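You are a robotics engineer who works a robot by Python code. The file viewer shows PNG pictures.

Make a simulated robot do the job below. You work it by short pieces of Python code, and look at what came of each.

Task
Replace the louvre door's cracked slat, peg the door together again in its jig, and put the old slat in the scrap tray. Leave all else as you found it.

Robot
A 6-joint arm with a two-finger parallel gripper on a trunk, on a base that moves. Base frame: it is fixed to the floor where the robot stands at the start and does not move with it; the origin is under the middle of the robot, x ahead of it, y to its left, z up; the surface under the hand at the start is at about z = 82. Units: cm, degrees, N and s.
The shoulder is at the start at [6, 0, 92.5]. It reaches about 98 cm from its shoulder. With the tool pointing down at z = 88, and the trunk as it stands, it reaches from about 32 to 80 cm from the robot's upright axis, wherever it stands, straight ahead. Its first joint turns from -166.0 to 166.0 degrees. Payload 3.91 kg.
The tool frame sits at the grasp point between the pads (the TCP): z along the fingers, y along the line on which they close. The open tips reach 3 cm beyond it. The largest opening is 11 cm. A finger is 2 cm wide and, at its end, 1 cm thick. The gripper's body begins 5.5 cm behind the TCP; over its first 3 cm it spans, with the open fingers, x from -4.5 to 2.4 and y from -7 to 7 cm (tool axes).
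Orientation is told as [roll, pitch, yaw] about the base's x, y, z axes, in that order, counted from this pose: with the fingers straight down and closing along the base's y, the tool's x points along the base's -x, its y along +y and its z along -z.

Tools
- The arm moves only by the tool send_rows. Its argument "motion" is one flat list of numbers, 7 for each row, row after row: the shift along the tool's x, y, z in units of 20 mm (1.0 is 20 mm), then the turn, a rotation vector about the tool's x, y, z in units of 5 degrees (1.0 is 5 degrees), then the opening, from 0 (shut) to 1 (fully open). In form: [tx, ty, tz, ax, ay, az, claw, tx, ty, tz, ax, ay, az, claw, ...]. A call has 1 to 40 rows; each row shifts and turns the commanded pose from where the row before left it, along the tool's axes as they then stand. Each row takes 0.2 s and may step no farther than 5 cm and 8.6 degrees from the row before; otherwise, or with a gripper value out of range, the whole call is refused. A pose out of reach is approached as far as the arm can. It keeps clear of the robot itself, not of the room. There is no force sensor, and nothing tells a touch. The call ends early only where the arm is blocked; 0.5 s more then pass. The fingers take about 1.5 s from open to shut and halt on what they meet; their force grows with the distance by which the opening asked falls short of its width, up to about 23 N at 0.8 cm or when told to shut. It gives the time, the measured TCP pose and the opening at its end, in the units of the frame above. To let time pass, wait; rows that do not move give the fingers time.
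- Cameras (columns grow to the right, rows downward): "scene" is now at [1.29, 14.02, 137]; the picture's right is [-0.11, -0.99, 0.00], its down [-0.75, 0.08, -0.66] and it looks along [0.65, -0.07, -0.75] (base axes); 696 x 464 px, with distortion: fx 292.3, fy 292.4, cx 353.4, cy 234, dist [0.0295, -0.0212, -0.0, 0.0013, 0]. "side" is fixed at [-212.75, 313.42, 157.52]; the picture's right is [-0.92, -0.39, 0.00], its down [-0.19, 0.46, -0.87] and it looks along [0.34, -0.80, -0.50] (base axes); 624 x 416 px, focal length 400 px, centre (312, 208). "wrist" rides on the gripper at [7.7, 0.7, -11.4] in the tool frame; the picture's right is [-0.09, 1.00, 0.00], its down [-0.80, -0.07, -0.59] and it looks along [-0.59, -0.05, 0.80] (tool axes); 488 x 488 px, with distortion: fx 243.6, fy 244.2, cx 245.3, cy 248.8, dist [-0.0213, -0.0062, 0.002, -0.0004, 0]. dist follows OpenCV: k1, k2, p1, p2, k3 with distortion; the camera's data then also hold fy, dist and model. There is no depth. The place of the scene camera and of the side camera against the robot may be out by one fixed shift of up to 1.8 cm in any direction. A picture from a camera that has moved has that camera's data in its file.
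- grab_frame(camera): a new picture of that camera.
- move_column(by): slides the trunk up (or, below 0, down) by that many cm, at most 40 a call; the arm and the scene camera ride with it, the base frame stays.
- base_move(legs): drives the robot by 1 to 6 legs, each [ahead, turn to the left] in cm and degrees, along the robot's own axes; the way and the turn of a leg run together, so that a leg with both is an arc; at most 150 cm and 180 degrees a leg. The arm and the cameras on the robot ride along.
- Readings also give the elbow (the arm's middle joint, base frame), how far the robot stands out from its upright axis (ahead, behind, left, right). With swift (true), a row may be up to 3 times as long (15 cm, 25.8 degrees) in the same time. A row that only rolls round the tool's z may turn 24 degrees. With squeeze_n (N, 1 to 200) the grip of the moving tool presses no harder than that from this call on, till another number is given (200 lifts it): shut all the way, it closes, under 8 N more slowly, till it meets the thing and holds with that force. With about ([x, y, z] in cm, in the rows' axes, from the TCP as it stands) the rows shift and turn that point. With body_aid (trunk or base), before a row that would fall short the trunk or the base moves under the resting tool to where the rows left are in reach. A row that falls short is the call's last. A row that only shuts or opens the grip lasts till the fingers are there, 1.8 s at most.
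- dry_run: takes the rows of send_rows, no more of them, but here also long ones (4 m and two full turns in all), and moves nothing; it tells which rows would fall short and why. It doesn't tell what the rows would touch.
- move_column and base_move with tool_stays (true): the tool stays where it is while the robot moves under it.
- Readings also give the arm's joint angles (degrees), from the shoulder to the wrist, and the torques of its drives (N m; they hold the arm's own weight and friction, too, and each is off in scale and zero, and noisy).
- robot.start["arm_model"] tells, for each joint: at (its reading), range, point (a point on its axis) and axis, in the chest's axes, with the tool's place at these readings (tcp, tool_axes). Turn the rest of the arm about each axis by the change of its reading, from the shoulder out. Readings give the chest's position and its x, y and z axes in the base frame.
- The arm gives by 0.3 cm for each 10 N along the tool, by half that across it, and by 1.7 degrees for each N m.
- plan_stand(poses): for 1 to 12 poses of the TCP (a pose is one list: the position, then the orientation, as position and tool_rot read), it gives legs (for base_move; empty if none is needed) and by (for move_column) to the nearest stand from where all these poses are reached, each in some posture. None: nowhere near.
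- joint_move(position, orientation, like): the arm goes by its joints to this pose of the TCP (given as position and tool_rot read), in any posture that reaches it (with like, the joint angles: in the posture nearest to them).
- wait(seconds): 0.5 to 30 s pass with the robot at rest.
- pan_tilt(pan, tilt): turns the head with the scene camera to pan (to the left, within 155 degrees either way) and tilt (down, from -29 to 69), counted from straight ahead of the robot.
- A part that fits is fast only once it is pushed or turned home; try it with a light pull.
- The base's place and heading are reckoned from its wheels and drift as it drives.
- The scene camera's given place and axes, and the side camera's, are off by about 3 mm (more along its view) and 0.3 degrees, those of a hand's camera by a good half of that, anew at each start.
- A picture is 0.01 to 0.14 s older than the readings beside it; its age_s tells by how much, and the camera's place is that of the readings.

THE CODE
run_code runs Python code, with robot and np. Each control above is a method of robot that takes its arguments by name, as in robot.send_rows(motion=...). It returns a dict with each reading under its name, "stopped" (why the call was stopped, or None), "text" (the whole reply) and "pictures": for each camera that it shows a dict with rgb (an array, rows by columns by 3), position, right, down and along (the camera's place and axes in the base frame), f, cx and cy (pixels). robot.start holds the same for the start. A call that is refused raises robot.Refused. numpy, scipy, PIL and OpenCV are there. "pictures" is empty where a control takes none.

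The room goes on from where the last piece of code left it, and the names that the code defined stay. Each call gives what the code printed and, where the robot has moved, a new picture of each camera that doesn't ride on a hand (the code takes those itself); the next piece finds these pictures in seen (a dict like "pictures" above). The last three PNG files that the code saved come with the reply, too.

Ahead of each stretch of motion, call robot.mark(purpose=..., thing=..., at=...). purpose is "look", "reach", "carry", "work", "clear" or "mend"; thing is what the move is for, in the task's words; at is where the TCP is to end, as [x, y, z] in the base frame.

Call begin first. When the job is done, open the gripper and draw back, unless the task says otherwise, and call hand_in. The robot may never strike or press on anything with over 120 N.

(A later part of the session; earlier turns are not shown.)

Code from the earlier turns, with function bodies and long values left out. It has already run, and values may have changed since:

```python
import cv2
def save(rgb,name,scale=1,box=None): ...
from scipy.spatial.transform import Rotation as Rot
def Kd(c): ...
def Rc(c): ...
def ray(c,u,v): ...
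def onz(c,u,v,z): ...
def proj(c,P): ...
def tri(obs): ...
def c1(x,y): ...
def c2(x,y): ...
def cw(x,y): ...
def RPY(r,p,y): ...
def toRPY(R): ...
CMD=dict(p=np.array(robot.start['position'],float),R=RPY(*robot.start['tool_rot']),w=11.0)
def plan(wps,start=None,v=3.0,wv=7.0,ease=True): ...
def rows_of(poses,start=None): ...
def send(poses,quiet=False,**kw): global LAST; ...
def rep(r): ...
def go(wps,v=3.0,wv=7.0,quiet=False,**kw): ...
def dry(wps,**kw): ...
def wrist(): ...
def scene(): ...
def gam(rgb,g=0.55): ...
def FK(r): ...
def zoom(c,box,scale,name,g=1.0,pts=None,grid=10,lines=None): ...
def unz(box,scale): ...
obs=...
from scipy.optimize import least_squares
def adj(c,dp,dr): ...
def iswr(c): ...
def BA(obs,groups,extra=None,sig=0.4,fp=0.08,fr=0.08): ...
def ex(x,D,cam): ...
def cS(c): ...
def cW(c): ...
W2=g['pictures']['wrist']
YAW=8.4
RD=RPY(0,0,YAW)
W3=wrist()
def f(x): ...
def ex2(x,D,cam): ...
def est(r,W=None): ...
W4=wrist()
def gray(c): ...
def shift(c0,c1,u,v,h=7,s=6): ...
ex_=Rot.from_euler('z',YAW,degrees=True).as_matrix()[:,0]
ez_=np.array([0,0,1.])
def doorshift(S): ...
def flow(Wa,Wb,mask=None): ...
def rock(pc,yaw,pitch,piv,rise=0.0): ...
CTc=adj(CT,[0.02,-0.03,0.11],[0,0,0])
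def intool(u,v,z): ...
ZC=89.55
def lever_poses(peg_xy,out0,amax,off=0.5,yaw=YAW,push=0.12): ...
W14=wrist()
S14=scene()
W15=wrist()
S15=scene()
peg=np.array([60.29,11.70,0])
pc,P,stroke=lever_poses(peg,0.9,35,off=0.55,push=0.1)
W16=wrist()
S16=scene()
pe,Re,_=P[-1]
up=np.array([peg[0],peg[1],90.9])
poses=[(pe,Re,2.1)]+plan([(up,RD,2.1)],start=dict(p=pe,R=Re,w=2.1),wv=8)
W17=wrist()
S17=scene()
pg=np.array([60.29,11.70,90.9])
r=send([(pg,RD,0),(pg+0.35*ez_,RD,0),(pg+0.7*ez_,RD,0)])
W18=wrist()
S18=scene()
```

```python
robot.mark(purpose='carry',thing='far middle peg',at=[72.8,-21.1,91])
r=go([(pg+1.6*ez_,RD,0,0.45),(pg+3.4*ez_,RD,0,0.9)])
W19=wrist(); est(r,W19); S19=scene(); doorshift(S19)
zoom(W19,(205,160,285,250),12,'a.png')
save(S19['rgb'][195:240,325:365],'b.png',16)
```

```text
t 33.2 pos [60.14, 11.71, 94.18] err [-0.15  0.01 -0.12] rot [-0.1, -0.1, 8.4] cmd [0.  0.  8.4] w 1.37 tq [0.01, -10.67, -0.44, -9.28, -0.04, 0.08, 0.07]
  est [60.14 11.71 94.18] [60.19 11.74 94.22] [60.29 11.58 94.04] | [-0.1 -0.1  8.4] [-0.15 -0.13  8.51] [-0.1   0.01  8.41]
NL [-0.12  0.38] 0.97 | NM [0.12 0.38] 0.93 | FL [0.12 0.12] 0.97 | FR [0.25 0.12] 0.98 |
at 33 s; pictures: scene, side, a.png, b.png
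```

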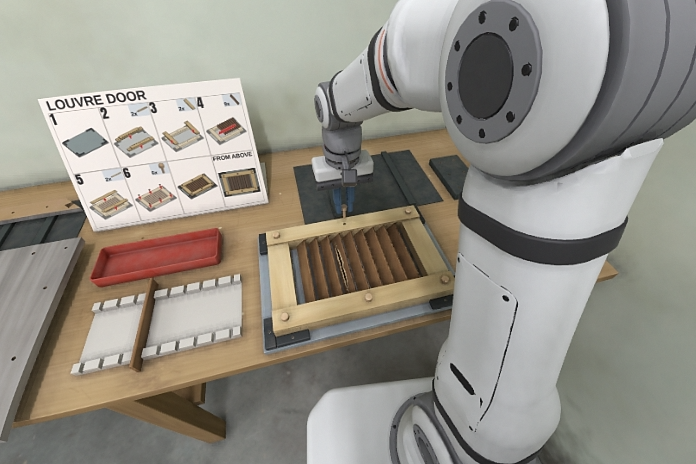

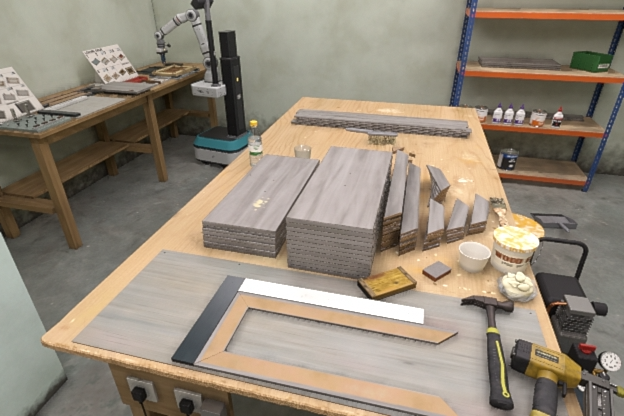

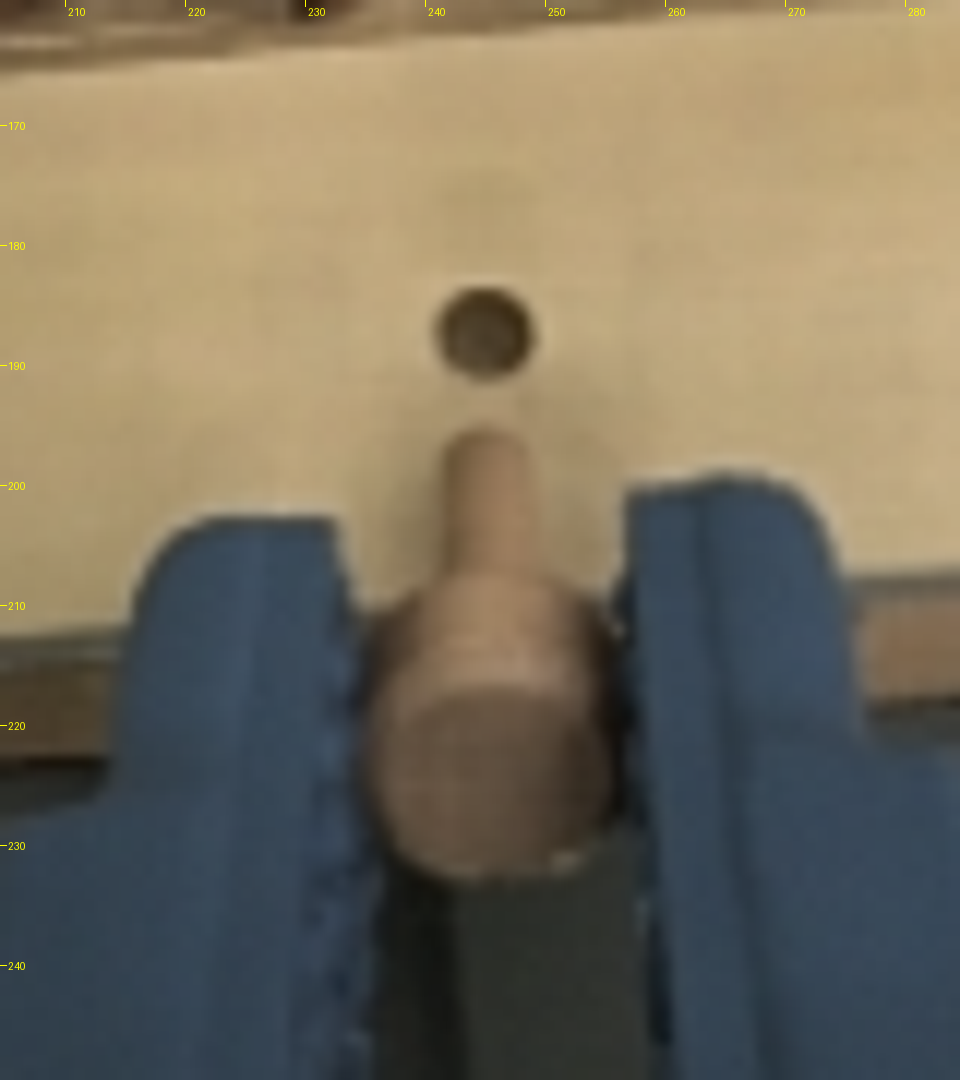

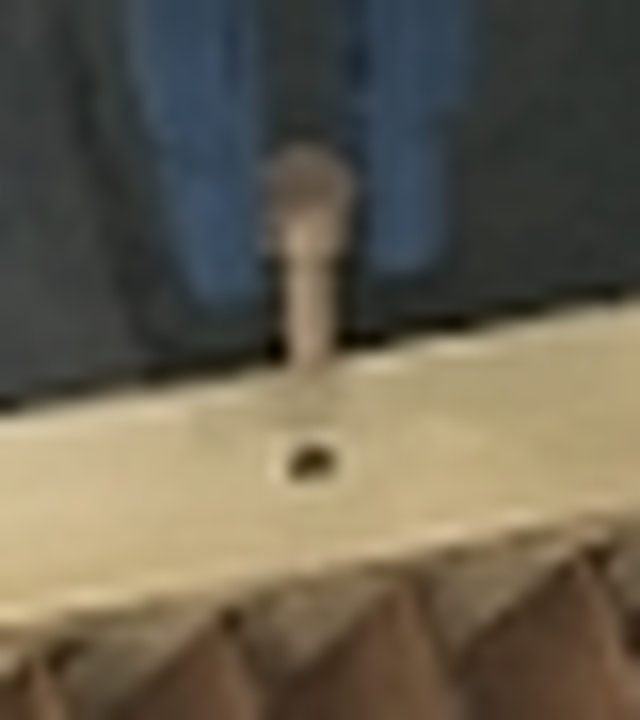

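```python
for z in (5.0,5.2,5.4,5.6): print(z,proj(CTc,[[0.02,0,z],[0.27,0,z]]))
print('hole',onz(cW(W19),245.0,187.3,86.5),intool(245.0,187.3,94.15-86.5))
def smooth(pts,v=3.0,acc=1.0,Rs=None,ws=None,r=1.5,v0=0.5,v1=0.3,wv=7.5):
    """flowing path from CMD through pts (corners rounded); R and w blend along the way"""
    P=[CMD['p']]+[np.array(q,float) for q in pts]
    d=[P[0]]
    for i in range(1,len(P)-1):
        a,b,c=P[i-1],P[i],P[i+1]; la,lc=np.linalg.norm(a-b),np.linalg.norm(c-b)
        ra=min(r,la*.5); rc=min(r,lc*.5)
        s_,e_=b+(a-b)/la*ra,b+(c-b)/lc*rc
        d+=[(1-t)**2*s_+2*t*(1-t)*b+t*t*e_ for t in np.linspace(0,1,9)]
    d.append(P[-1]); d=np.array(d); s=np.r_[0,np.cumsum(np.linalg.norm(np.diff(d,axis=0),axis=1))]; L=s[-1]
    R1=CMD['R'] if Rs is None else Rs[0]; ra,rb=(0,1) if Rs is None or len(Rs)<3 else Rs[1:3]
    w1=CMD['w'] if ws is None else ws[0]; wa,wb=(0,1) if ws is None or len(ws)<3 else ws[1:3]
    rv=Rot.from_matrix(CMD['R'].T@R1).as_rotvec(); ang=np.degrees(np.linalg.norm(rv))
    ss=np.linspace(0,L,400); vel=np.minimum(v,np.minimum(np.sqrt(v0**2+2*acc*ss),np.sqrt(v1**2+2*acc*(L-ss))))
    if ang>1e-3:
        m=(ss>=ra*L-v)&(ss<=rb*L+v); vel[m]=np.minimum(vel[m],wv/ang*(rb-ra)*L)
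    T=np.r_[0,np.cumsum(np.diff(ss)/((vel[1:]+vel[:-1])/2))]; n=max(1,int(np.ceil(T[-1])))
    out=[]
    for t in np.linspace(0,T[-1],n+1)[1:]:
        si=np.interp(t,T,ss); q=np.array([np.interp(si,s,d[:,k]) for k in range(3)])
        fr=np.clip((si/L-ra)/(rb-ra),0,1); fw=np.clip((si/L-wa)/(wb-wa),0,1)
        out.append((q,CMD['R']@Rot.from_rotvec(rv*fr).as_matrix(),CMD['w']+(w1-CMD['w'])*fw))
    return out
H={'h1':np.array([72.78,-21.06,84.25])}
r=send(smooth([[71,-17,94.5],[72.78,-21.06,93.5],[72.78,-21.06,91.0]],v=4))
W20=wrist(); est(r,W20)
save(gam(W20['rgb'],.7),'w.png',2)
zoom(W20,(205,160,285,250),12,'a.png',g=.7,pts=proj(cW(W20),H['h1']))
```

```text
5.0 [[245.83 201.44]
 [245.53 198.26]]
5.2 [[245.83 200.24]
 [245.53 197.09]]
5.4 [[245.83 199.06]
 [245.54 195.93]]
5.6 [[245.83 197.9 ]
 [245.54 194.79]]
hole [60.31 11.55 86.5 ] [ 0.01 -0.07  7.65]
t 36.2 pos [72.77, -21.1, 90.98] err [-0.01 -0.04 -0.02] rot [-0.1, -0.1, 8.4] cmd [0.  0.  8.4] w 1.37 tq [0.04, -16.74, -0.3, -9.21, -0.09, -0.1, 0.08]
  est [ 72.77 -21.1   90.98] [ 72.78 -20.99  91.2 ] [ 72.75 -21.05  91.04] | [-0.1 -0.1  8.4] [-0.18 -0.13  8.54] [-0.03 -0.02  8.36]
at 36 s; pictures: scene, side, w.png, a.png
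```

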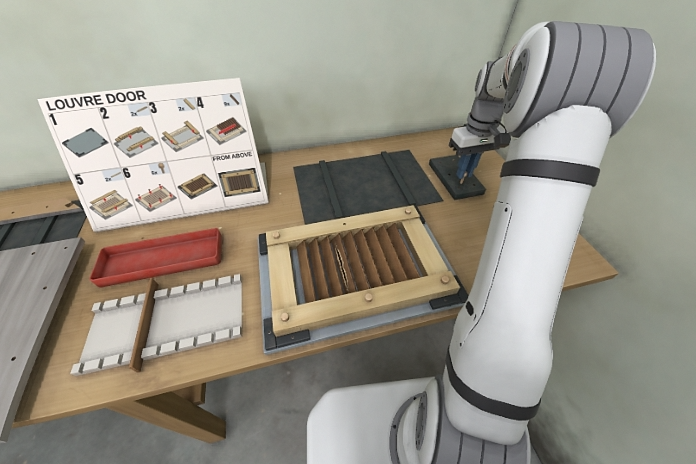

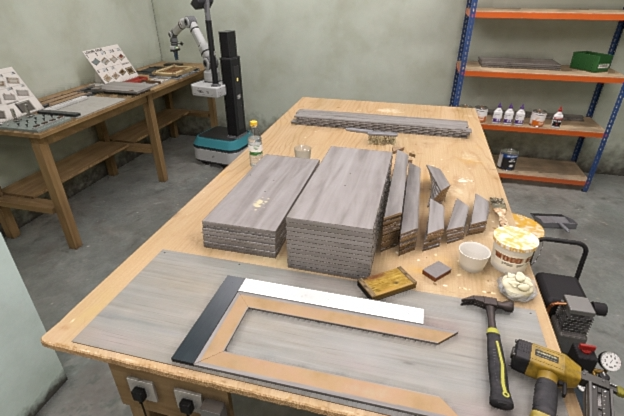

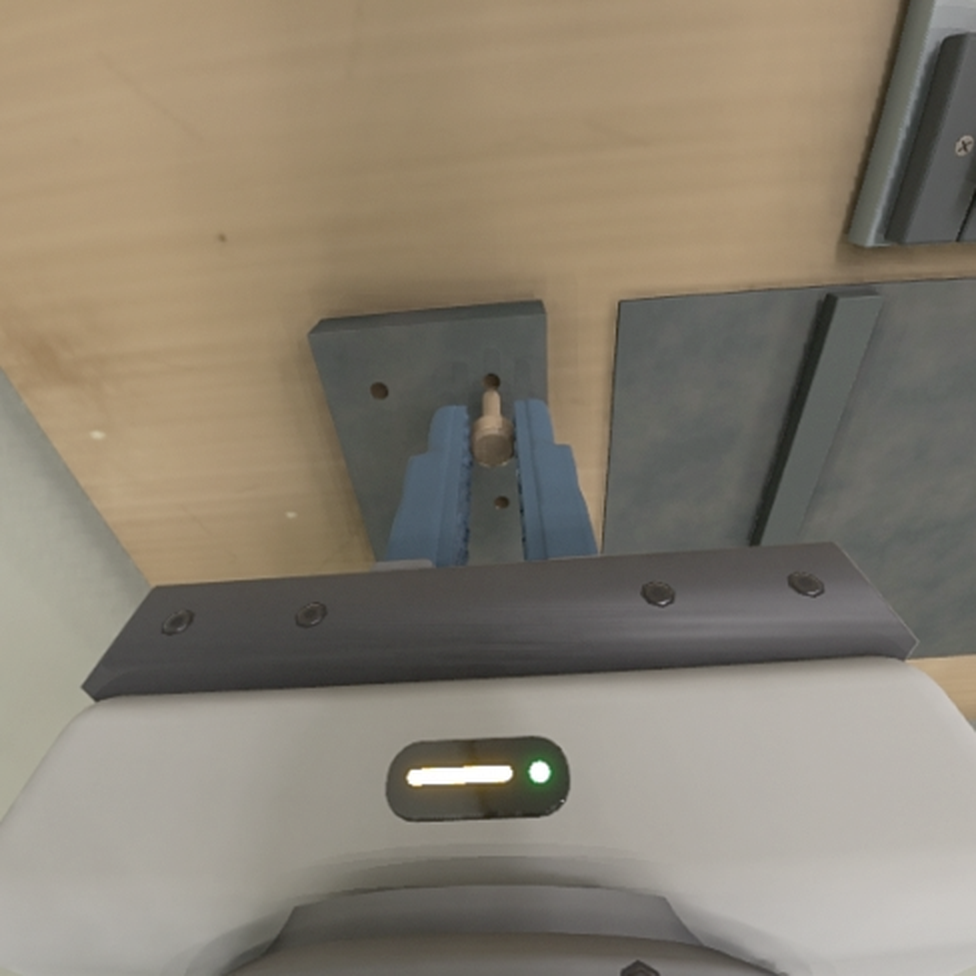

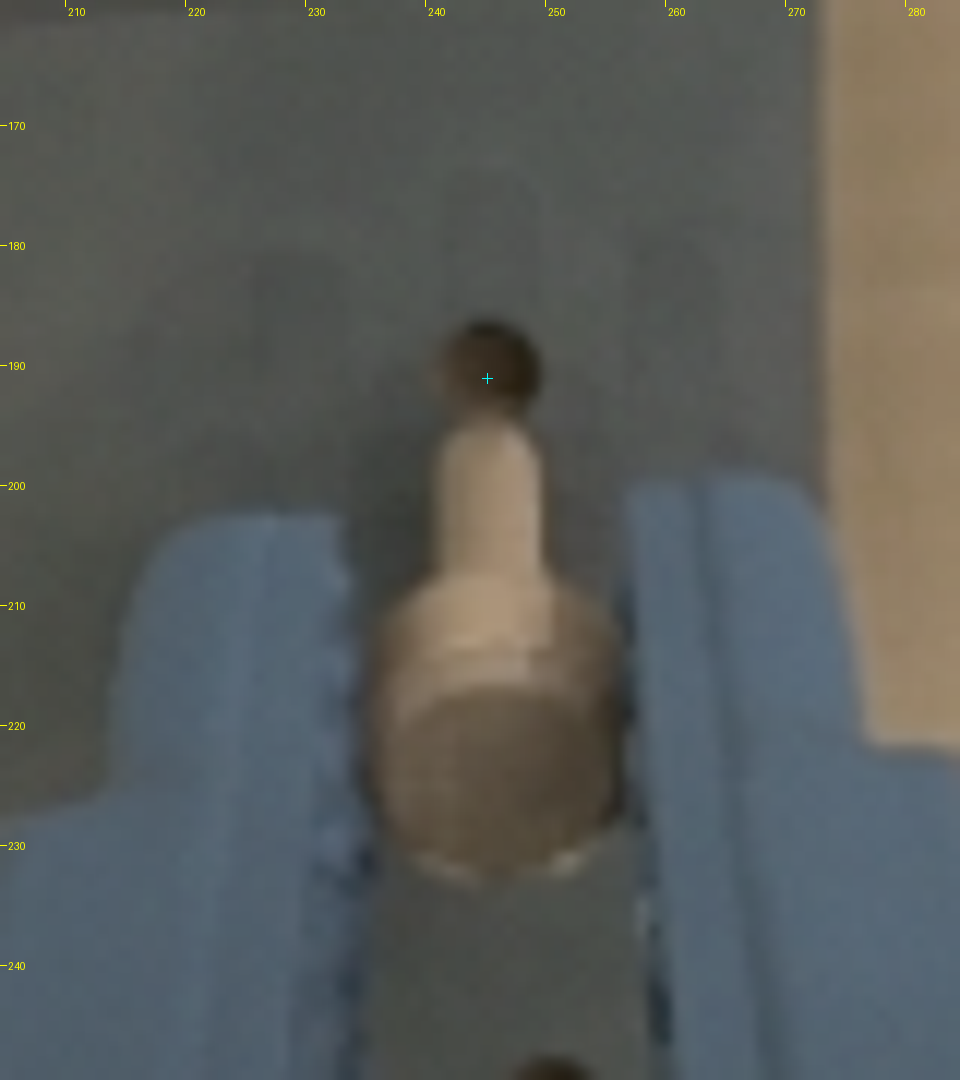

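```python
print(intool(245.2,190.4,6.8),intool(245.2,198.3,5.5))
def blob(W,u,v,R=7,dark=True):
    """centre of a round hole near (u,v) by a circle fit to the colour edge"""
    I=cv2.GaussianBlur(np.asarray(W['rgb']).astype(np.float32),(0,0),0.5)
    c=np.array([u,v],float)
    for it in range(4):
        pts=[]
        for a in np.linspace(0,2*np.pi,36,endpoint=False):
            rr=np.arange(1.5,R,0.1); d=np.array([np.cos(a),np.sin(a)])
            q=(c+rr[:,None]*d).astype(np.float32)
            val=cv2.remap(I,q[None,:,0],q[None,:,1],cv2.INTER_CUBIC)[0]
            g=np.linalg.norm(val[4:]-val[:-4],axis=1); pts.append(c+rr[2+np.argmax(g)]*d)
        pts=np.array(pts)
        so=least_squares(lambda x:np.linalg.norm(pts-x[:2],axis=1)-x[2],[*c,4],loss='cauchy',f_scale=.3); c=so.x[:2]
    return so.x
b1=blob(W20,245.2,190.4);b2=blob(W20,189.3,195);b3=blob(W20,250.6,251);print(b1,b2,b3)
for k,b in (('h1',b1),('h2',b2),('h3',b3)):
    print(k,tri([(cW(W20),*b[:2]),(cW(W2),*obs[k][0][1:])]),onz(cW(W20),*b[:2],84.25))
```

```text
[ 0.11 -0.04  6.8 ] [ 0.04 -0.05  5.5 ]
[245.31 190.66   4.39] [189.19 195.02   4.34] [250.88 250.69   3.13]
h1 (array([ 72.75, -21.05,  84.22]), [array([-0. , -0.1]), array([0. , 0.1])]) [ 72.74 -21.05  84.25]
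h2 (array([ 73.37, -25.5 ,  84.24]), [array([-0., -0.]), array([0., 0.])]) [ 73.37 -25.5   84.25]
h3 (array([ 78.65, -20.18,  84.25]), [array([0. , 0.2]), array([ 0. , -0.1])]) [ 78.63 -20.19  84.25]
at 36 s; pictures: none, as the robot has not moved
```

```python
robot.mark(purpose='carry',thing='far middle peg',at=[72.75,-21.05,88.3])
q=CMD['p']-0.04*ex_
r=go([(q-0.9*ez_,RD,0,0.5),(q-2.0*ez_,RD,0,0.4)])
W21=wrist(); pe,_=est(r,W21)
zoom(W21,(205,160,285,250),12,'a.png',g=.7)
if pe[2]-CMD['p'][2]<0.3:
    r=go([(q-2.75*ez_,RD,0,0.4)])
    W22=wrist(); pe,_=est(r,W22)
    zoom(W22,(205,160,285,250),12,'b.png',g=.7)
```

```text
t 37.7 pos [72.6, -21.03, 88.78] err [-0.14  0.04 -0.22] rot [-0.2, -0.2, 8.4] cmd [0.  0.  8.4] w 1.37 tq [0.23, -17.0, -0.19, -8.97, 0.0, 0.15, 0.02]
  est [ 72.6  -21.03  88.78] [ 72.73 -20.94  88.98] [ 72.75 -20.99  88.88] | [-0.2 -0.2  8.4] [-0.15 -0.27  8.5 ] [ 0.   -0.08  8.42]
t 38.5 pos [72.69, -20.99, 88.01] err [-0.05  0.08 -0.24] rot [-0.1, -0.3, 8.4] cmd [0.  0.  8.4] w 1.37 tq [0.54, -15.72, -0.13, -8.3, -0.06, 0.32, 0.05]
  est [ 72.69 -20.99  88.01] [ 72.71 -20.92  88.32] [ 72.73 -21.05  88.08] | [-0.1 -0.3  8.4] [-0.2  -0.35  8.5 ] [-0.04 -0.24  8.44]
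at 38 s; pictures: scene, side, a.png, b.png
```

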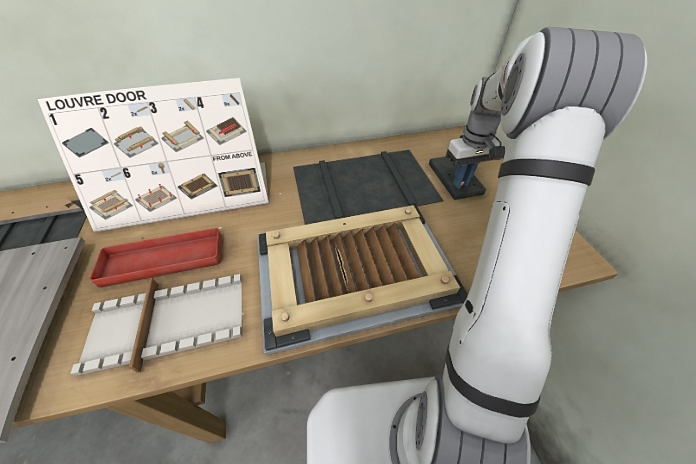

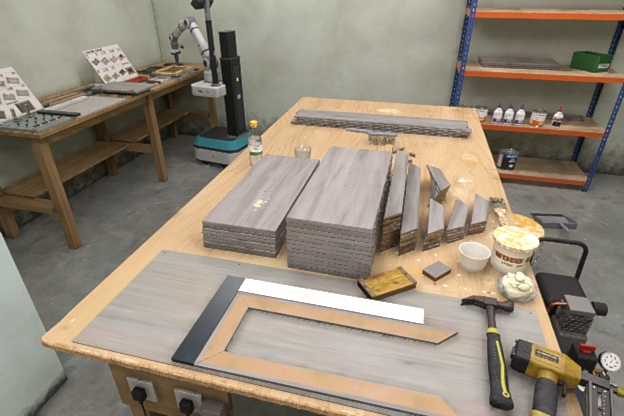

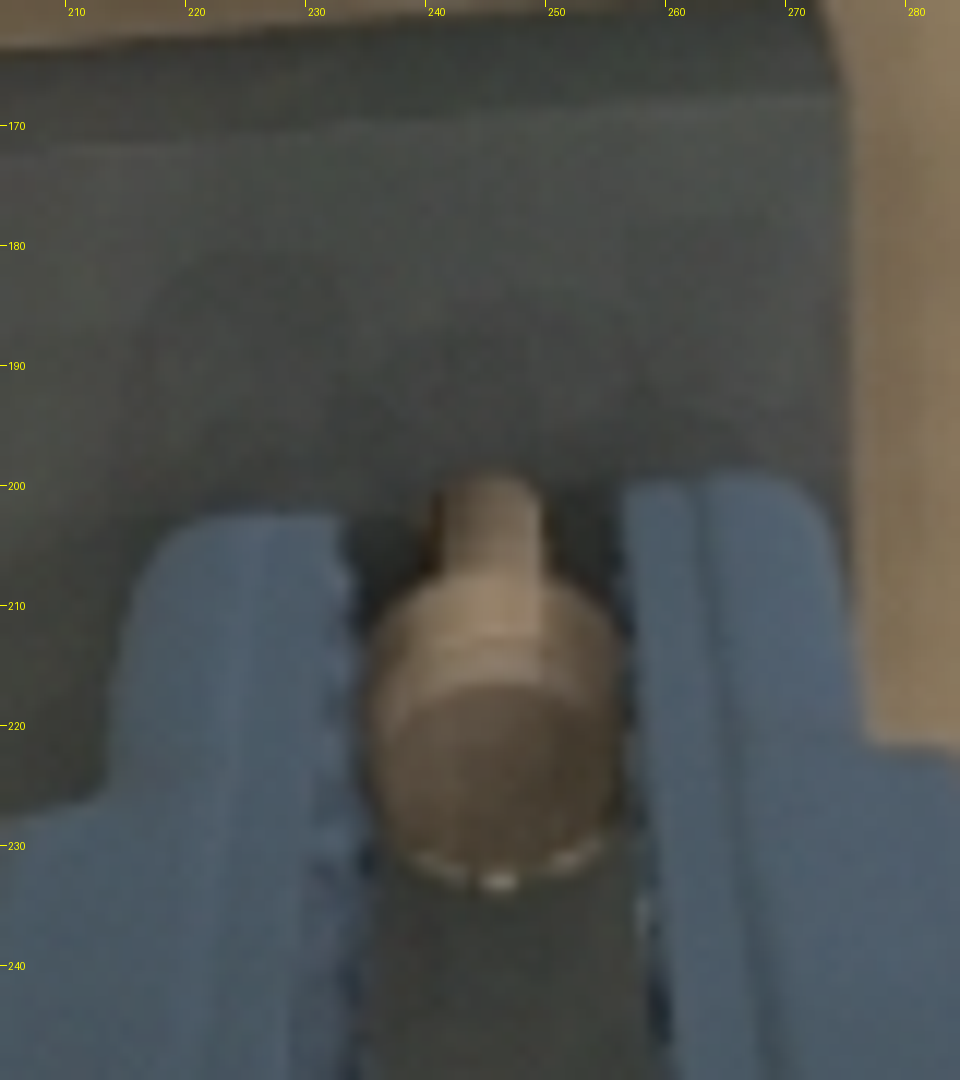

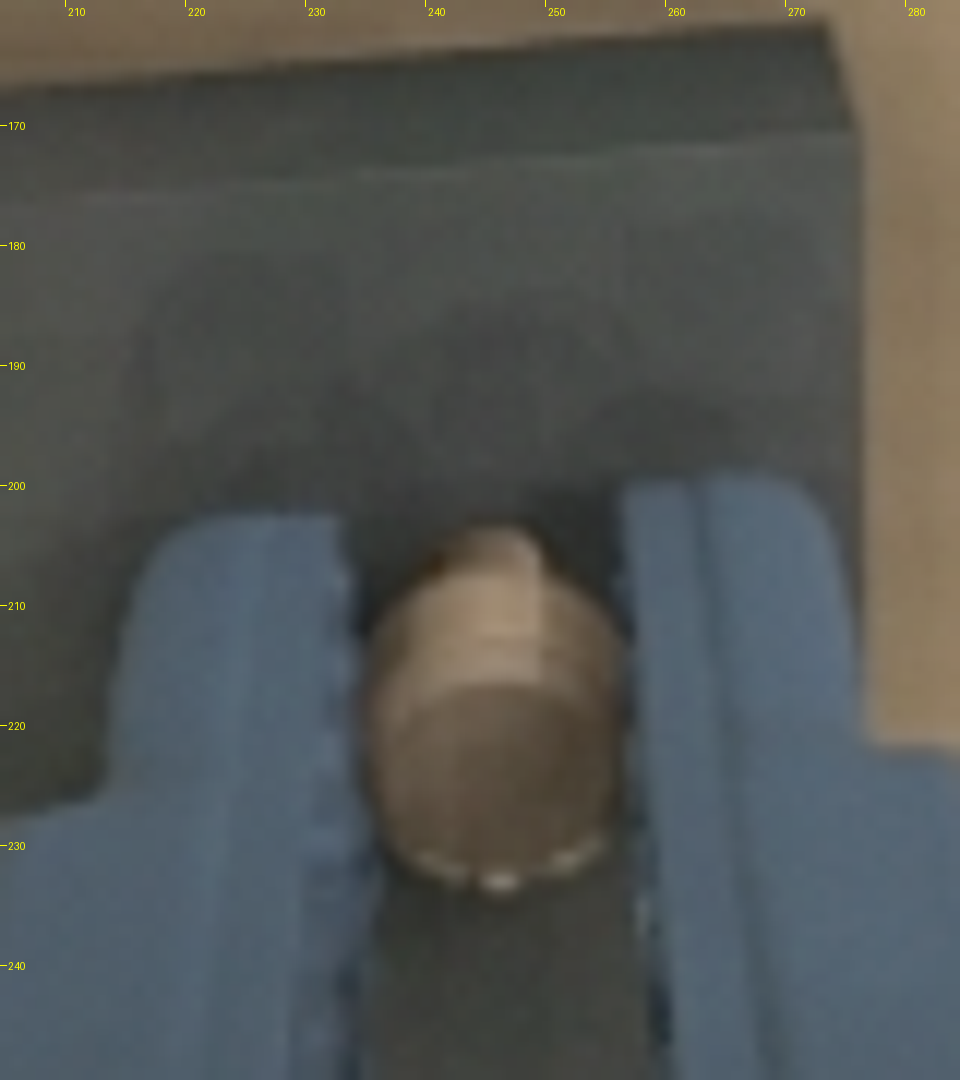

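```python
BLK={'h1':np.array([72.74,-21.05]),'h2':np.array([73.37,-25.5]),'h3':np.array([78.66,-20.19]),'h4':np.array([79.30,-24.64]),'h5':np.array([84.59,-19.33]),'h6':np.array([85.23,-23.78])}
robot.mark(purpose='clear',thing='far middle peg',at=[72.75,-21.05,92])
send([(CMD['p'],RD,2.3)],quiet=True)
W23=wrist()
robot.mark(purpose='reach',thing='far right peg',at=[63.05,-3.8,89.6])
tgt=np.array([62.54,-3.87,0])+0.55*ex_
r=send(smooth([CMD['p']+4.5*ez_,tgt+93.5*ez_,tgt+91.3*ez_],v=4,r=2.5))
W24=wrist(); pe,_=est(r,W24)
def hull_cyl(c,xy,z0,z1,rad,bev=0.12,up=-1):
    a=np.linspace(0,2*np.pi,40,endpoint=False); ring=np.c_[np.cos(a),np.sin(a)]
    pts=np.vstack([np.c_[xy+ring*rad,np.full(40,z0)],np.c_[xy+ring*rad,np.full(40,z1-up*bev)],np.c_[xy+ring*(rad-bev),np.full(40,z1)]])
    return cv2.convexHull(proj(c,pts).astype(np.float32))[:,0]
def fit_head(W,zb,x0,rad=0.735,rng=0.45,show=None):
    """head's axis in the tool frame; zb: tool z of the head's underside"""
    I=np.asarray(W['rgb']).astype(np.float32)+1
    ch=cv2.GaussianBlur((I[...,0]-I[...,1])/(I[...,0]+I[...,1]),(0,0),0.6)
    def sc(xy):
        h=hull_cyl(CTc,xy,zb,zb-0.8,rad); c=h.mean(0)
        hh=np.vstack([h,h[:1]]); s=np.r_[0,np.cumsum(np.linalg.norm(np.diff(hh,axis=0),axis=1))]; t=np.linspace(0,s[-1],60,endpoint=False)
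        q=np.c_[np.interp(t,s,hh[:,0]),np.interp(t,s,hh[:,1])]; n=(q-c)/np.linalg.norm(q-c,axis=1)[:,None]
        g=lambda q:cv2.remap(ch,q[None,:,0].astype(np.float32),q[None,:,1].astype(np.float32),cv2.INTER_LINEAR)[0]
        return np.mean(np.clip(g(q-1.2*n)-g(q+1.2*n),-.03,.06))
    best=np.array(x0,float)
    for st,n in ((0.075,int(rng/0.075)),(0.015,4)):
        cand=[best+st*np.array([i,j]) for i in range(-n,n+1) for j in range(-n,n+1)]
        s_=[sc(c) for c in cand]; best=cand[int(np.argmax(s_))]
    if show:
        h=hull_cyl(CTc,best,zb,zb-0.8,rad); zoom(W,(205,160,285,250),8,show,lines=[np.vstack([h,h[:1]])])
    return best,max(s_)
print(fit_head(W4,89.72-86.5,[0,0]),fit_head(W3,92.77-86.5,[0,0]))
print(fit_head(W24,pe[2]-86.5,[0.55,0],show='a.png'))
zoom(W23,(205,160,285,250),8,'b.png',g=.7)
```

```text
t 41.6 pos [62.97, -3.68, 91.12] err [-0.11  0.11 -0.18] rot [-0.1, -0.3, 8.4] cmd [0.  0.  8.4] w 2.26 tq [-0.08, -11.72, -0.46, -9.06, 0.11, 0.03, 0.06]
  est [62.97 -3.68 91.12] [62.98 -3.61 91.34] [62.99 -3.61 91.  ] | [-0.1 -0.3  8.4] [-0.22 -0.26  8.52] [-0.08 -0.17  8.48]
(array([ 0.09, -0.03]), np.float32(0.01761806)) (array([ 0.18, -0.14]), np.float32(0.016984714))
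(array([ 0.62, -0.16]), np.float32(0.011975297))
at 42 s; pictures: scene, side, a.png, b.png
```

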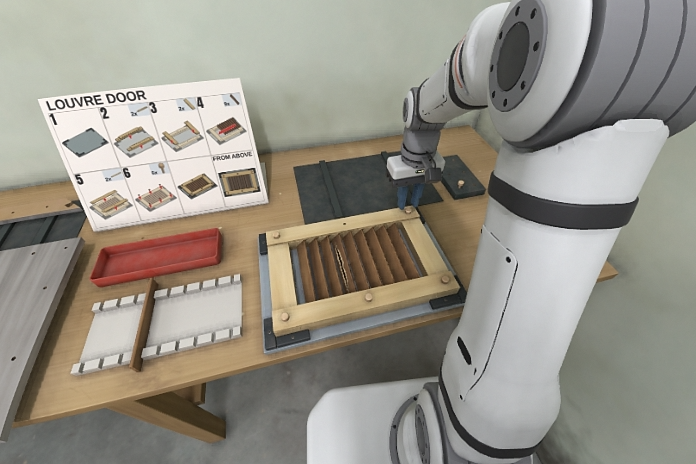

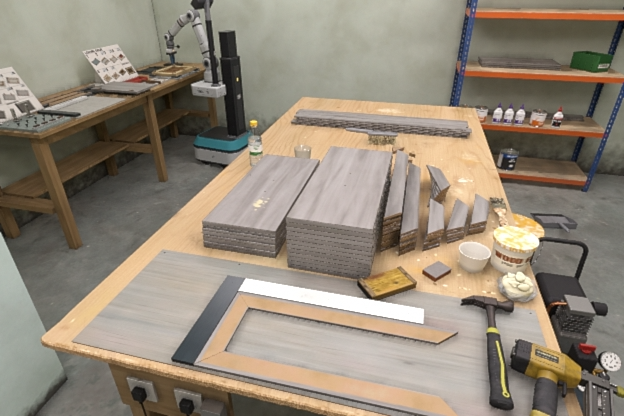

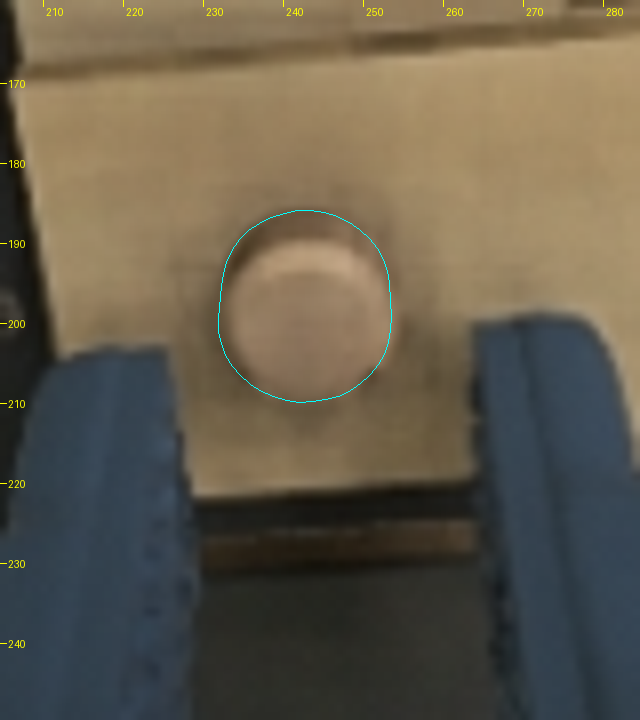

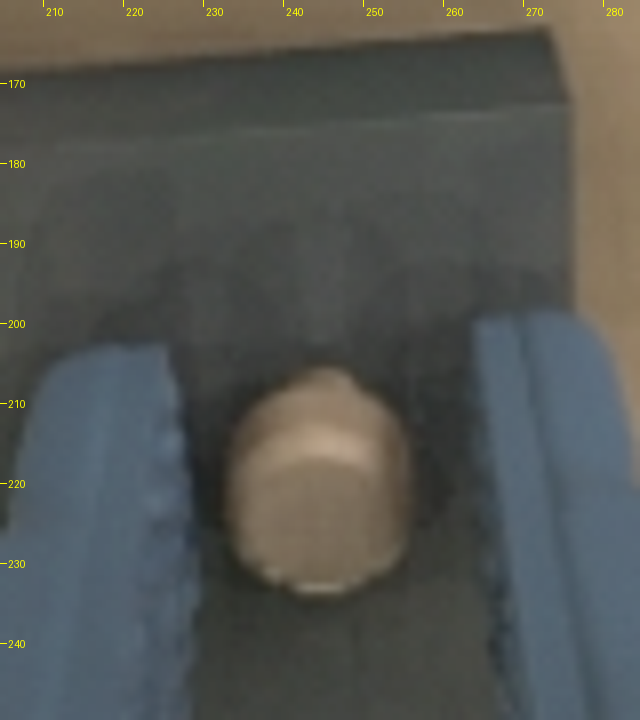

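```python
def back_poses(pa,ang,pb,w,n=5):
    out=[]
    for i in range(1,n+1):
        t=i/n; a=ang*(1-t); q=pa+(pb-pa)*t
        need=ZC-3+3*np.cos(np.radians(a))+0.97*np.sin(np.radians(a))+0.13
        if i<n: q[2]=max(q[2],need)
        out.append((q,RPY(0,a,YAW),w))
    return out
def lever2(peg,off=0.58,a1=38,a2=36):
    pc1,P1,s1=lever_poses(peg,0.0,a1,off=off,push=0.1)
    pc2,P2,s2=lever_poses(peg,s1-0.05,a2,off=off,push=0.1)
    poses=plan([(pc1+0.35*ez_,RD,2.1,0.7),(pc1,RD,2.1)])+[(pc1,RD,0)]+P1
    poses+=[(P1[-1][0],P1[-1][1],2.1)]+back_poses(P1[-1][0],a1,pc2,2.1)
    r=send(poses); Wa=wrist(); pe,_=est(r,Wa)
    f=fit_head(Wa,pe[2]-86.5-s1+0.03,[off,0],show='a.png'); print('after stroke 1',s1,f)
    return pc2,P2,s1+s2-0.1,f
CMD['p']=pe.copy()
peg=pe+RD@[0.62,-0.16,0]; print(peg)
robot.mark(purpose='work',thing='far right peg',at=[peg[0],peg[1],90.9])
pc2,P2,out,f=lever2(peg); doorshift(scene())
```

```text
[62.39 -3.88 91.16]
t 46.3 pos [63.09, -3.87, 89.73] err [ 0.12 -0.07  0.15] rot [-0.3, 0.0, 8.4] cmd [0.  0.  8.4] w 2.11 tq [0.2, -11.84, -0.19, -8.63, -0.08, -0.03, 0.08]
  est [63.09 -3.87 89.73] [62.98 -3.84 89.82] [63.02 -3.9  89.64] | [-0.3  0.   8.4] [-0.2  -0.16  8.52] [-0.09  0.03  8.38]
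after stroke 1 0.8543188354449884 (array([0.19, 0.42]), np.float32(0.024763938))
NL [-0.25  0.62] 0.96 | NM [0.   0.75] 0.94 | FL [0.12 0.25] 0.97 | FR [-3.5   0.62] 0.62 |
at 46 s; pictures: scene, side, a.png
```

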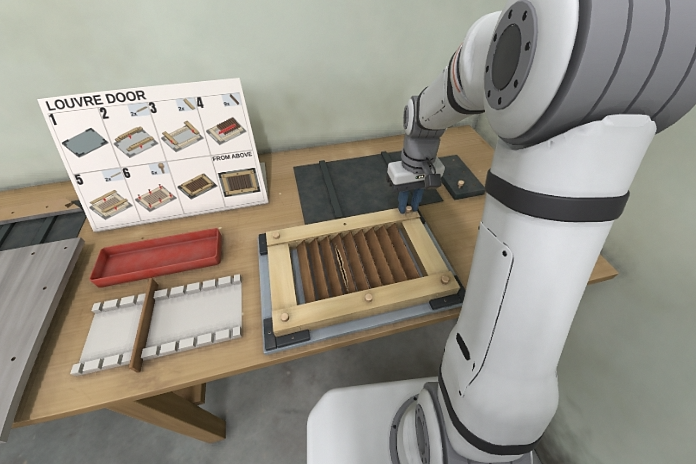

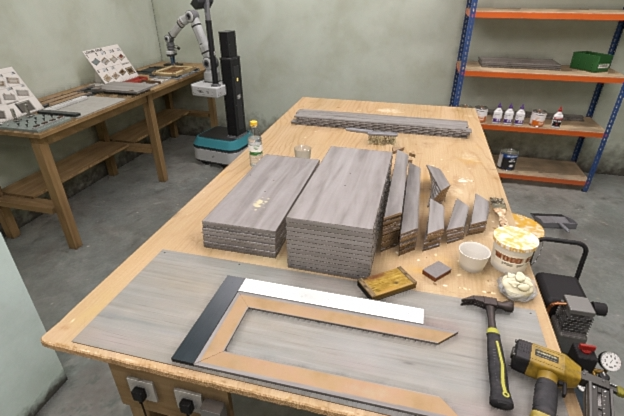

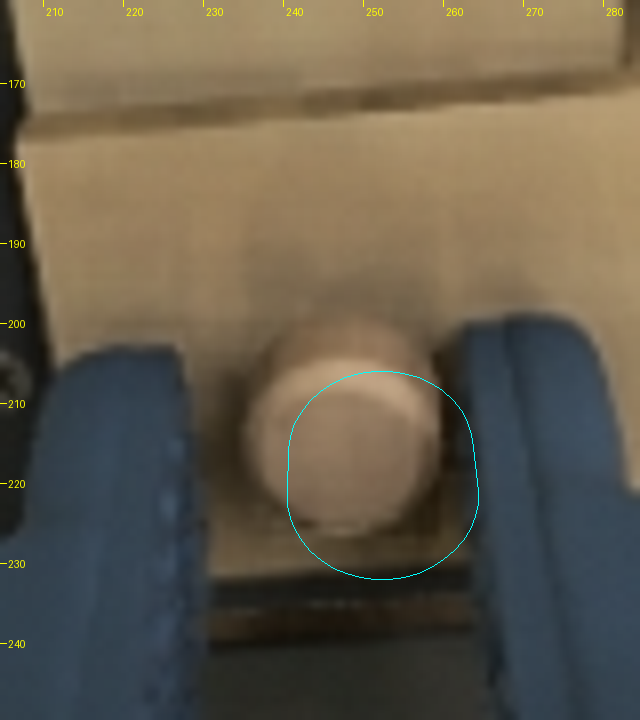

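```python
def fit_head(W,zb,x0,rad=0.735,rng=0.45,show=None,dark=False):
    I=np.asarray(W['rgb']).astype(np.float32)+1
    ch=cv2.GaussianBlur((I[...,0]-I[...,1])/(I[...,0]+I[...,1]),(0,0),0.6)
    blue=cv2.dilate((I[...,2]>I[...,0]*(1.25 if dark else 0.95)).astype(np.uint8),np.ones((3,3))).astype(np.float32)
    def sc(xy):
        h=hull_cyl(CTc,xy,zb,zb-0.8,rad); c=h.mean(0)
        hh=np.vstack([h,h[:1]]); s=np.r_[0,np.cumsum(np.linalg.norm(np.diff(hh,axis=0),axis=1))]; t=np.linspace(0,s[-1],60,endpoint=False)
        q=np.c_[np.interp(t,s,hh[:,0]),np.interp(t,s,hh[:,1])]; n=(q-c)/np.linalg.norm(q-c,axis=1)[:,None]
        g=lambda im,q:cv2.remap(im,q[None,:,0].astype(np.float32),q[None,:,1].astype(np.float32),cv2.INTER_LINEAR)[0]
        ok=(g(blue,q+1.2*n)<.5)&(g(blue,q-1.2*n)<.5)
        return np.mean(np.clip(g(ch,q-1.2*n)-g(ch,q+1.2*n),-.03,.1 if dark else .035)*ok)
    best=np.array(x0,float)
    for st,n in ((0.075,int(rng/0.075)),(0.015,4)):
        cand=[best+st*np.array([i,j]) for i in range(-n,n+1) for j in range(-n,n+1)]
        s_=[sc(c) for c in cand]; best=cand[int(np.argmax(s_))]
    if show:
        h=hull_cyl(CTc,best,zb,zb-0.8,rad); zoom(W,(205,160,285,250),8,show,lines=[np.vstack([h,h[:1]])],g=.8)
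    return best,round(float(max(s_)),3)
def stroke2(peg,pc2,P2,out,a2=36):
    up=np.array([peg[0],peg[1],ZC+out-0.3])
    poses=[(pc2,RD,0)]+P2+[(P2[-1][0],P2[-1][1],2.1)]+back_poses(P2[-1][0],a2,up,2.1)
    r=send(poses); Wa=wrist(); pe,_=est(r,Wa)
    f=fit_head(Wa,pe[2]-86.5-out,[0,0],show='b.png'); print('after stroke 2',out,f)
    return Wa,pe,f
Wa,pe,f=stroke2(peg,pc2,P2,out); doorshift(scene())
zoom(Wa,(205,160,285,250),12,'a.png')
```

```text
t 50.3 pos [62.48, -4.09, 90.69] err [ 0.09 -0.21  0.02] rot [-0.1, -0.3, 8.0] cmd [0.  0.  8.4] w 2.11 tq [-0.04, -11.4, -0.22, -8.55, -0.13, -0.04, 0.1]
  est [62.48 -4.09 90.69] [62.42 -4.09 90.9 ] [62.38 -4.14 90.62] | [-0.1 -0.3  8. ] [-0.12 -0.18  8.26] [-0.06 -0.03  8.24]
after stroke 2 1.4187503559679282 (array([0.1 , 0.18]), 0.021)
NL [-0.12  0.5 ] 0.96 | NM [0.12 0.62] 0.94 | FL [0.12 0.25] 0.96 | FR [3.5 6. ] 0.75 |
at 50 s; pictures: scene, side, b.png, a.png
```

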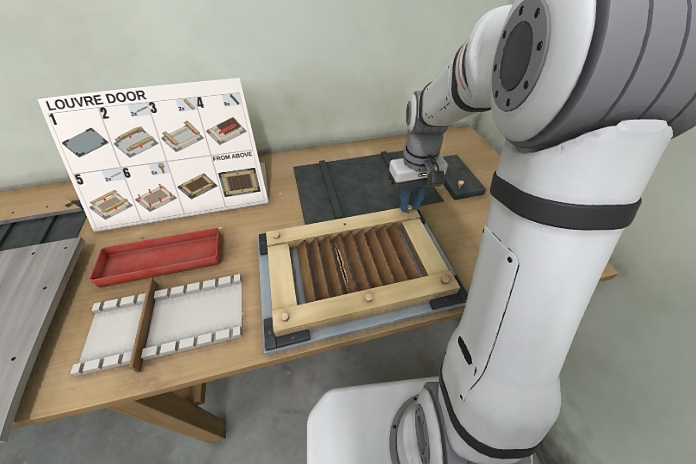

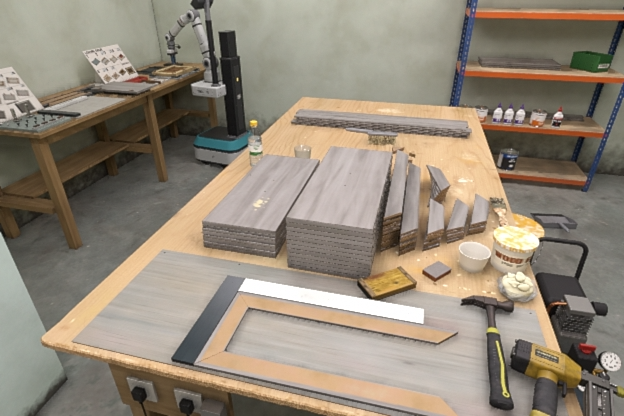

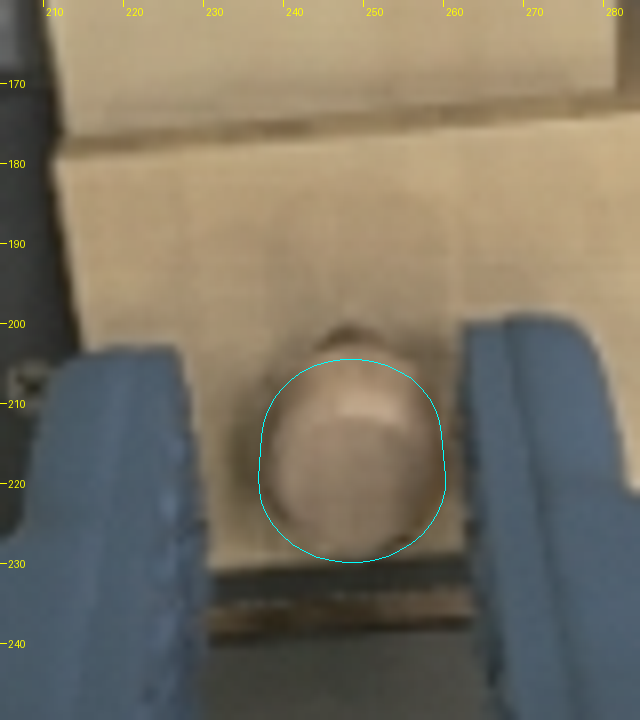

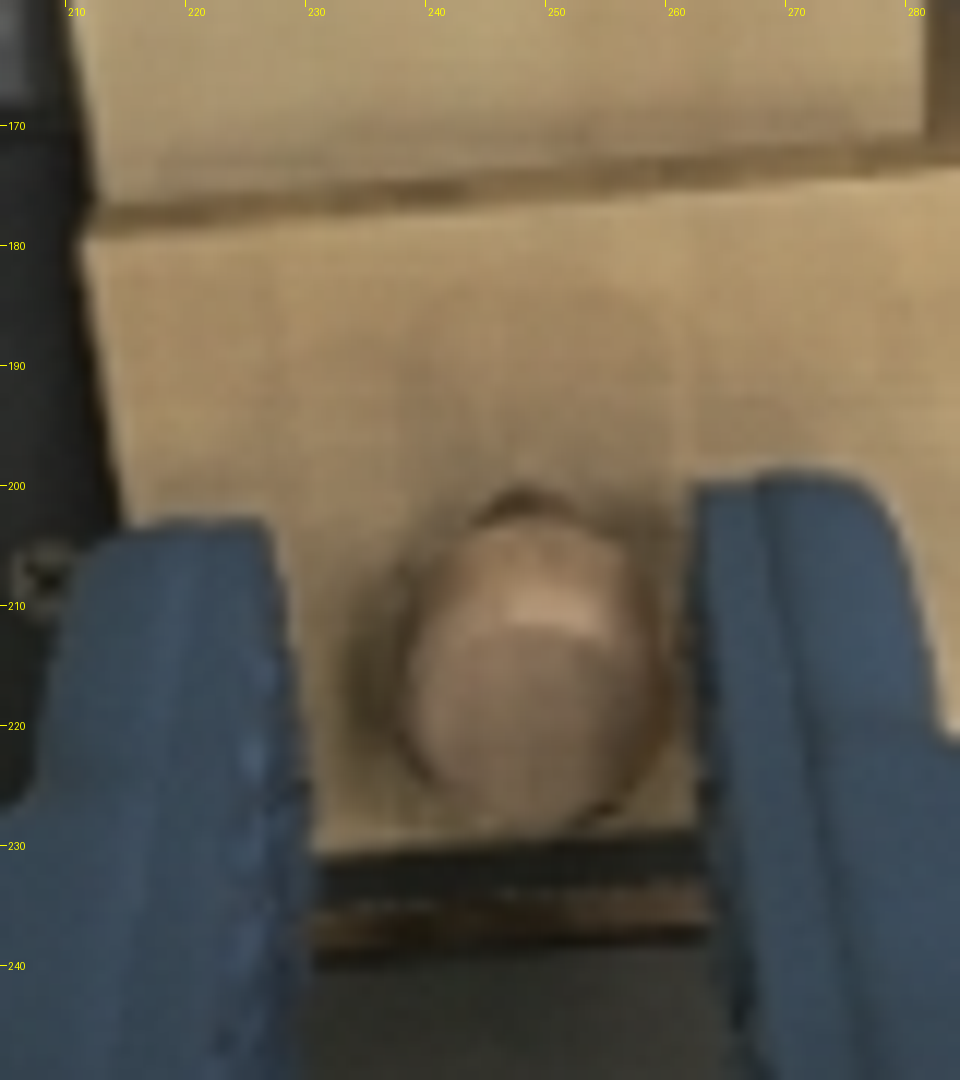

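```python
def trypull(pe,xy,out,lift=0.7):
    CMD['p']=pe.copy()
    pg=pe+RD@[xy[0],xy[1],0]; pg[2]=ZC+out-0.25
    r=send([(pg,RD,1.9),(pg,RD,0),(pg+lift/2*ez_,RD,0),(pg+lift*ez_,RD,0)])
    W=wrist(); est(r,W); doorshift(scene())
    zoom(W,(205,160,285,250),10,'a.png')
    return pg,W
print(intool(248.5,204.6,pe[2]-86.5))
robot.mark(purpose='work',thing='far right peg',at=[62.35,-3.9,91.1])
pg,Wb=trypull(pe,(0.12,0.19),1.1)
```

```text
[0.13 0.2  4.24]
t 51.8 pos [62.43, -3.79, 90.82] err [ 0.15  0.15 -0.28] rot [-0.2, -0.2, 8.2] cmd [0.  0.  8.4] w 1.38 tq [0.36, -12.57, -0.28, -10.08, -0.22, 0.0, 0.08]
  est [62.43 -3.79 90.82] [62.34 -3.85 91.  ] [62.37 -3.87 90.78] | [-0.2 -0.2  8.2] [-0.12 -0.18  8.36] [-0.08 -0.02  8.27]
NL [-0.12  0.38] 0.97 | NM [0.12 0.5 ] 0.93 | FL [0.   0.12] 0.97 | FR [4. 5.] 0.78 |
at 52 s; pictures: scene, side, a.png
```

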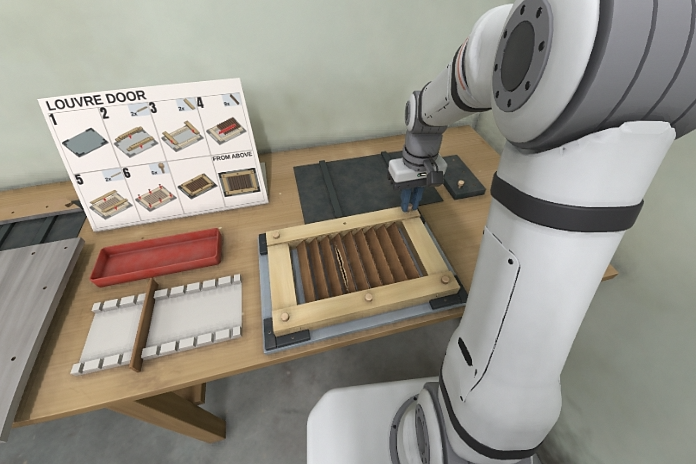

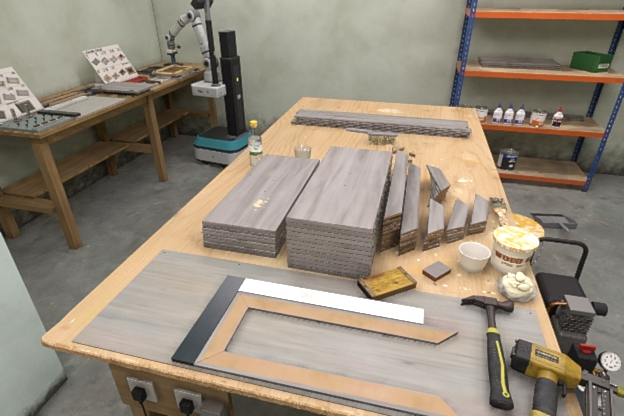

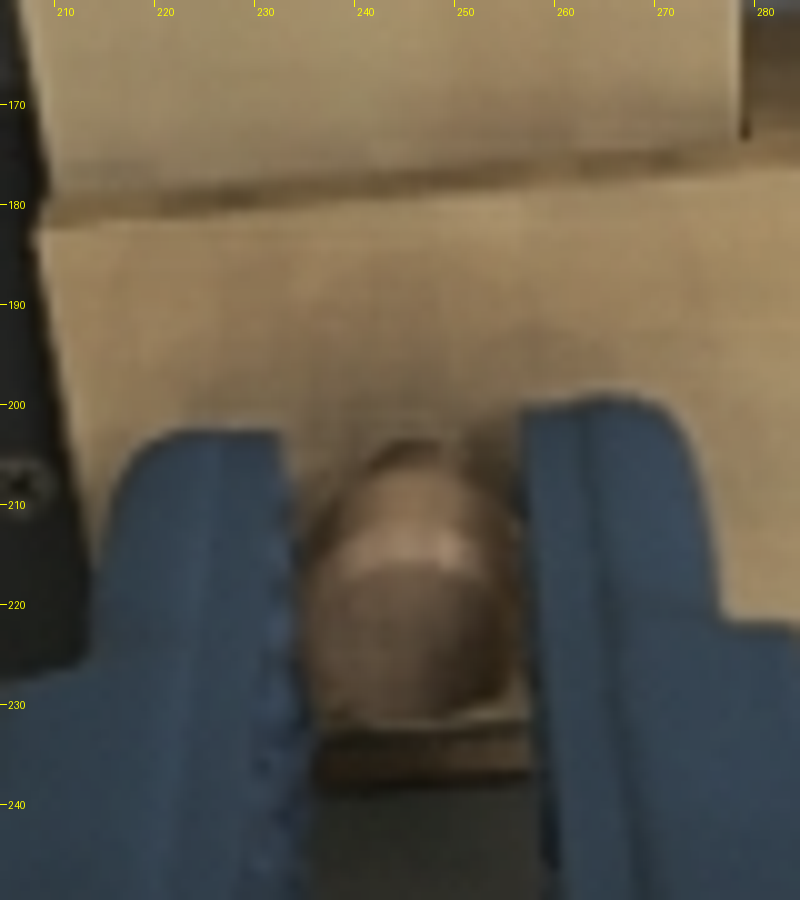

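```python
def lever_poses(peg_xy,out0,amax,off=0.5,yaw=YAW,push=0.2,press=0.17):
    pc=np.array([peg_xy[0],peg_xy[1],ZC])+off*ex_
    h=0.33+out0; piv=np.array([off,0,3-h]); a=0.97+off
    P=[]; n=int(np.ceil(amax/6.5))
    for i in range(1,n+1):
        t=np.radians(amax*i/n); rise=a*np.sin(t)+h*(np.cos(t)-1)
        P.append((*rock(pc,yaw,amax*i/n,piv,rise-push),0))
    return pc-press*ez_,P,rise
peg=pg.copy()
pc2,P2,s2=lever_poses(peg,1.1,32,off=0.58); print(s2)
robot.mark(purpose='work',thing='far right peg',at=[62.35,-3.9,91.0])
send([(pg+0.1*ez_,RD,0),(pg+0.1*ez_,RD,2.0),(pc2+0.4*ez_-0.2*ex_,RD,2.0),(pc2,RD,2.0)])
Wa,pe,f=stroke2(peg,pc2,P2,1.1+s2-0.03,a2=32); doorshift(scene())
zoom(Wa,(205,160,285,250),12,'a.png')
```

```text
0.6040836370651566
t 52.9 pos [62.9, -3.9, 89.48] err [ 0.05 -0.05  0.1 ] rot [-0.2, -0.2, 8.2] cmd [0.  0.  8.4] w 1.96 tq [-0.48, -9.97, -0.4, -7.97, 0.24, -0.3, 0.09]
t 56.6 pos [62.36, -3.89, 90.75] err [ 0.08  0.05 -0.17] rot [-0.3, -0.1, 8.3] cmd [0.  0.  8.4] w 2.1 tq [0.52, -11.74, -0.37, -8.65, -0.15, 0.05, 0.06]
  est [62.36 -3.89 90.75] [62.32 -3.86 91.08] [62.27 -4.02 90.85] | [-0.3 -0.1  8.3] [-0.2  -0.16  8.52] [0.03 0.04 8.39]
after stroke 2 1.6740836370651566 (array([-0.39,  0.09]), 0.016)
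NL [-0.12  0.25] 0.98 | NM [0.12 0.25] 0.95 | FL [0.12 0.12] 0.97 | FR [2.62 5.38] 0.71 |
at 57 s; pictures: scene, side, b.png, a.png
```

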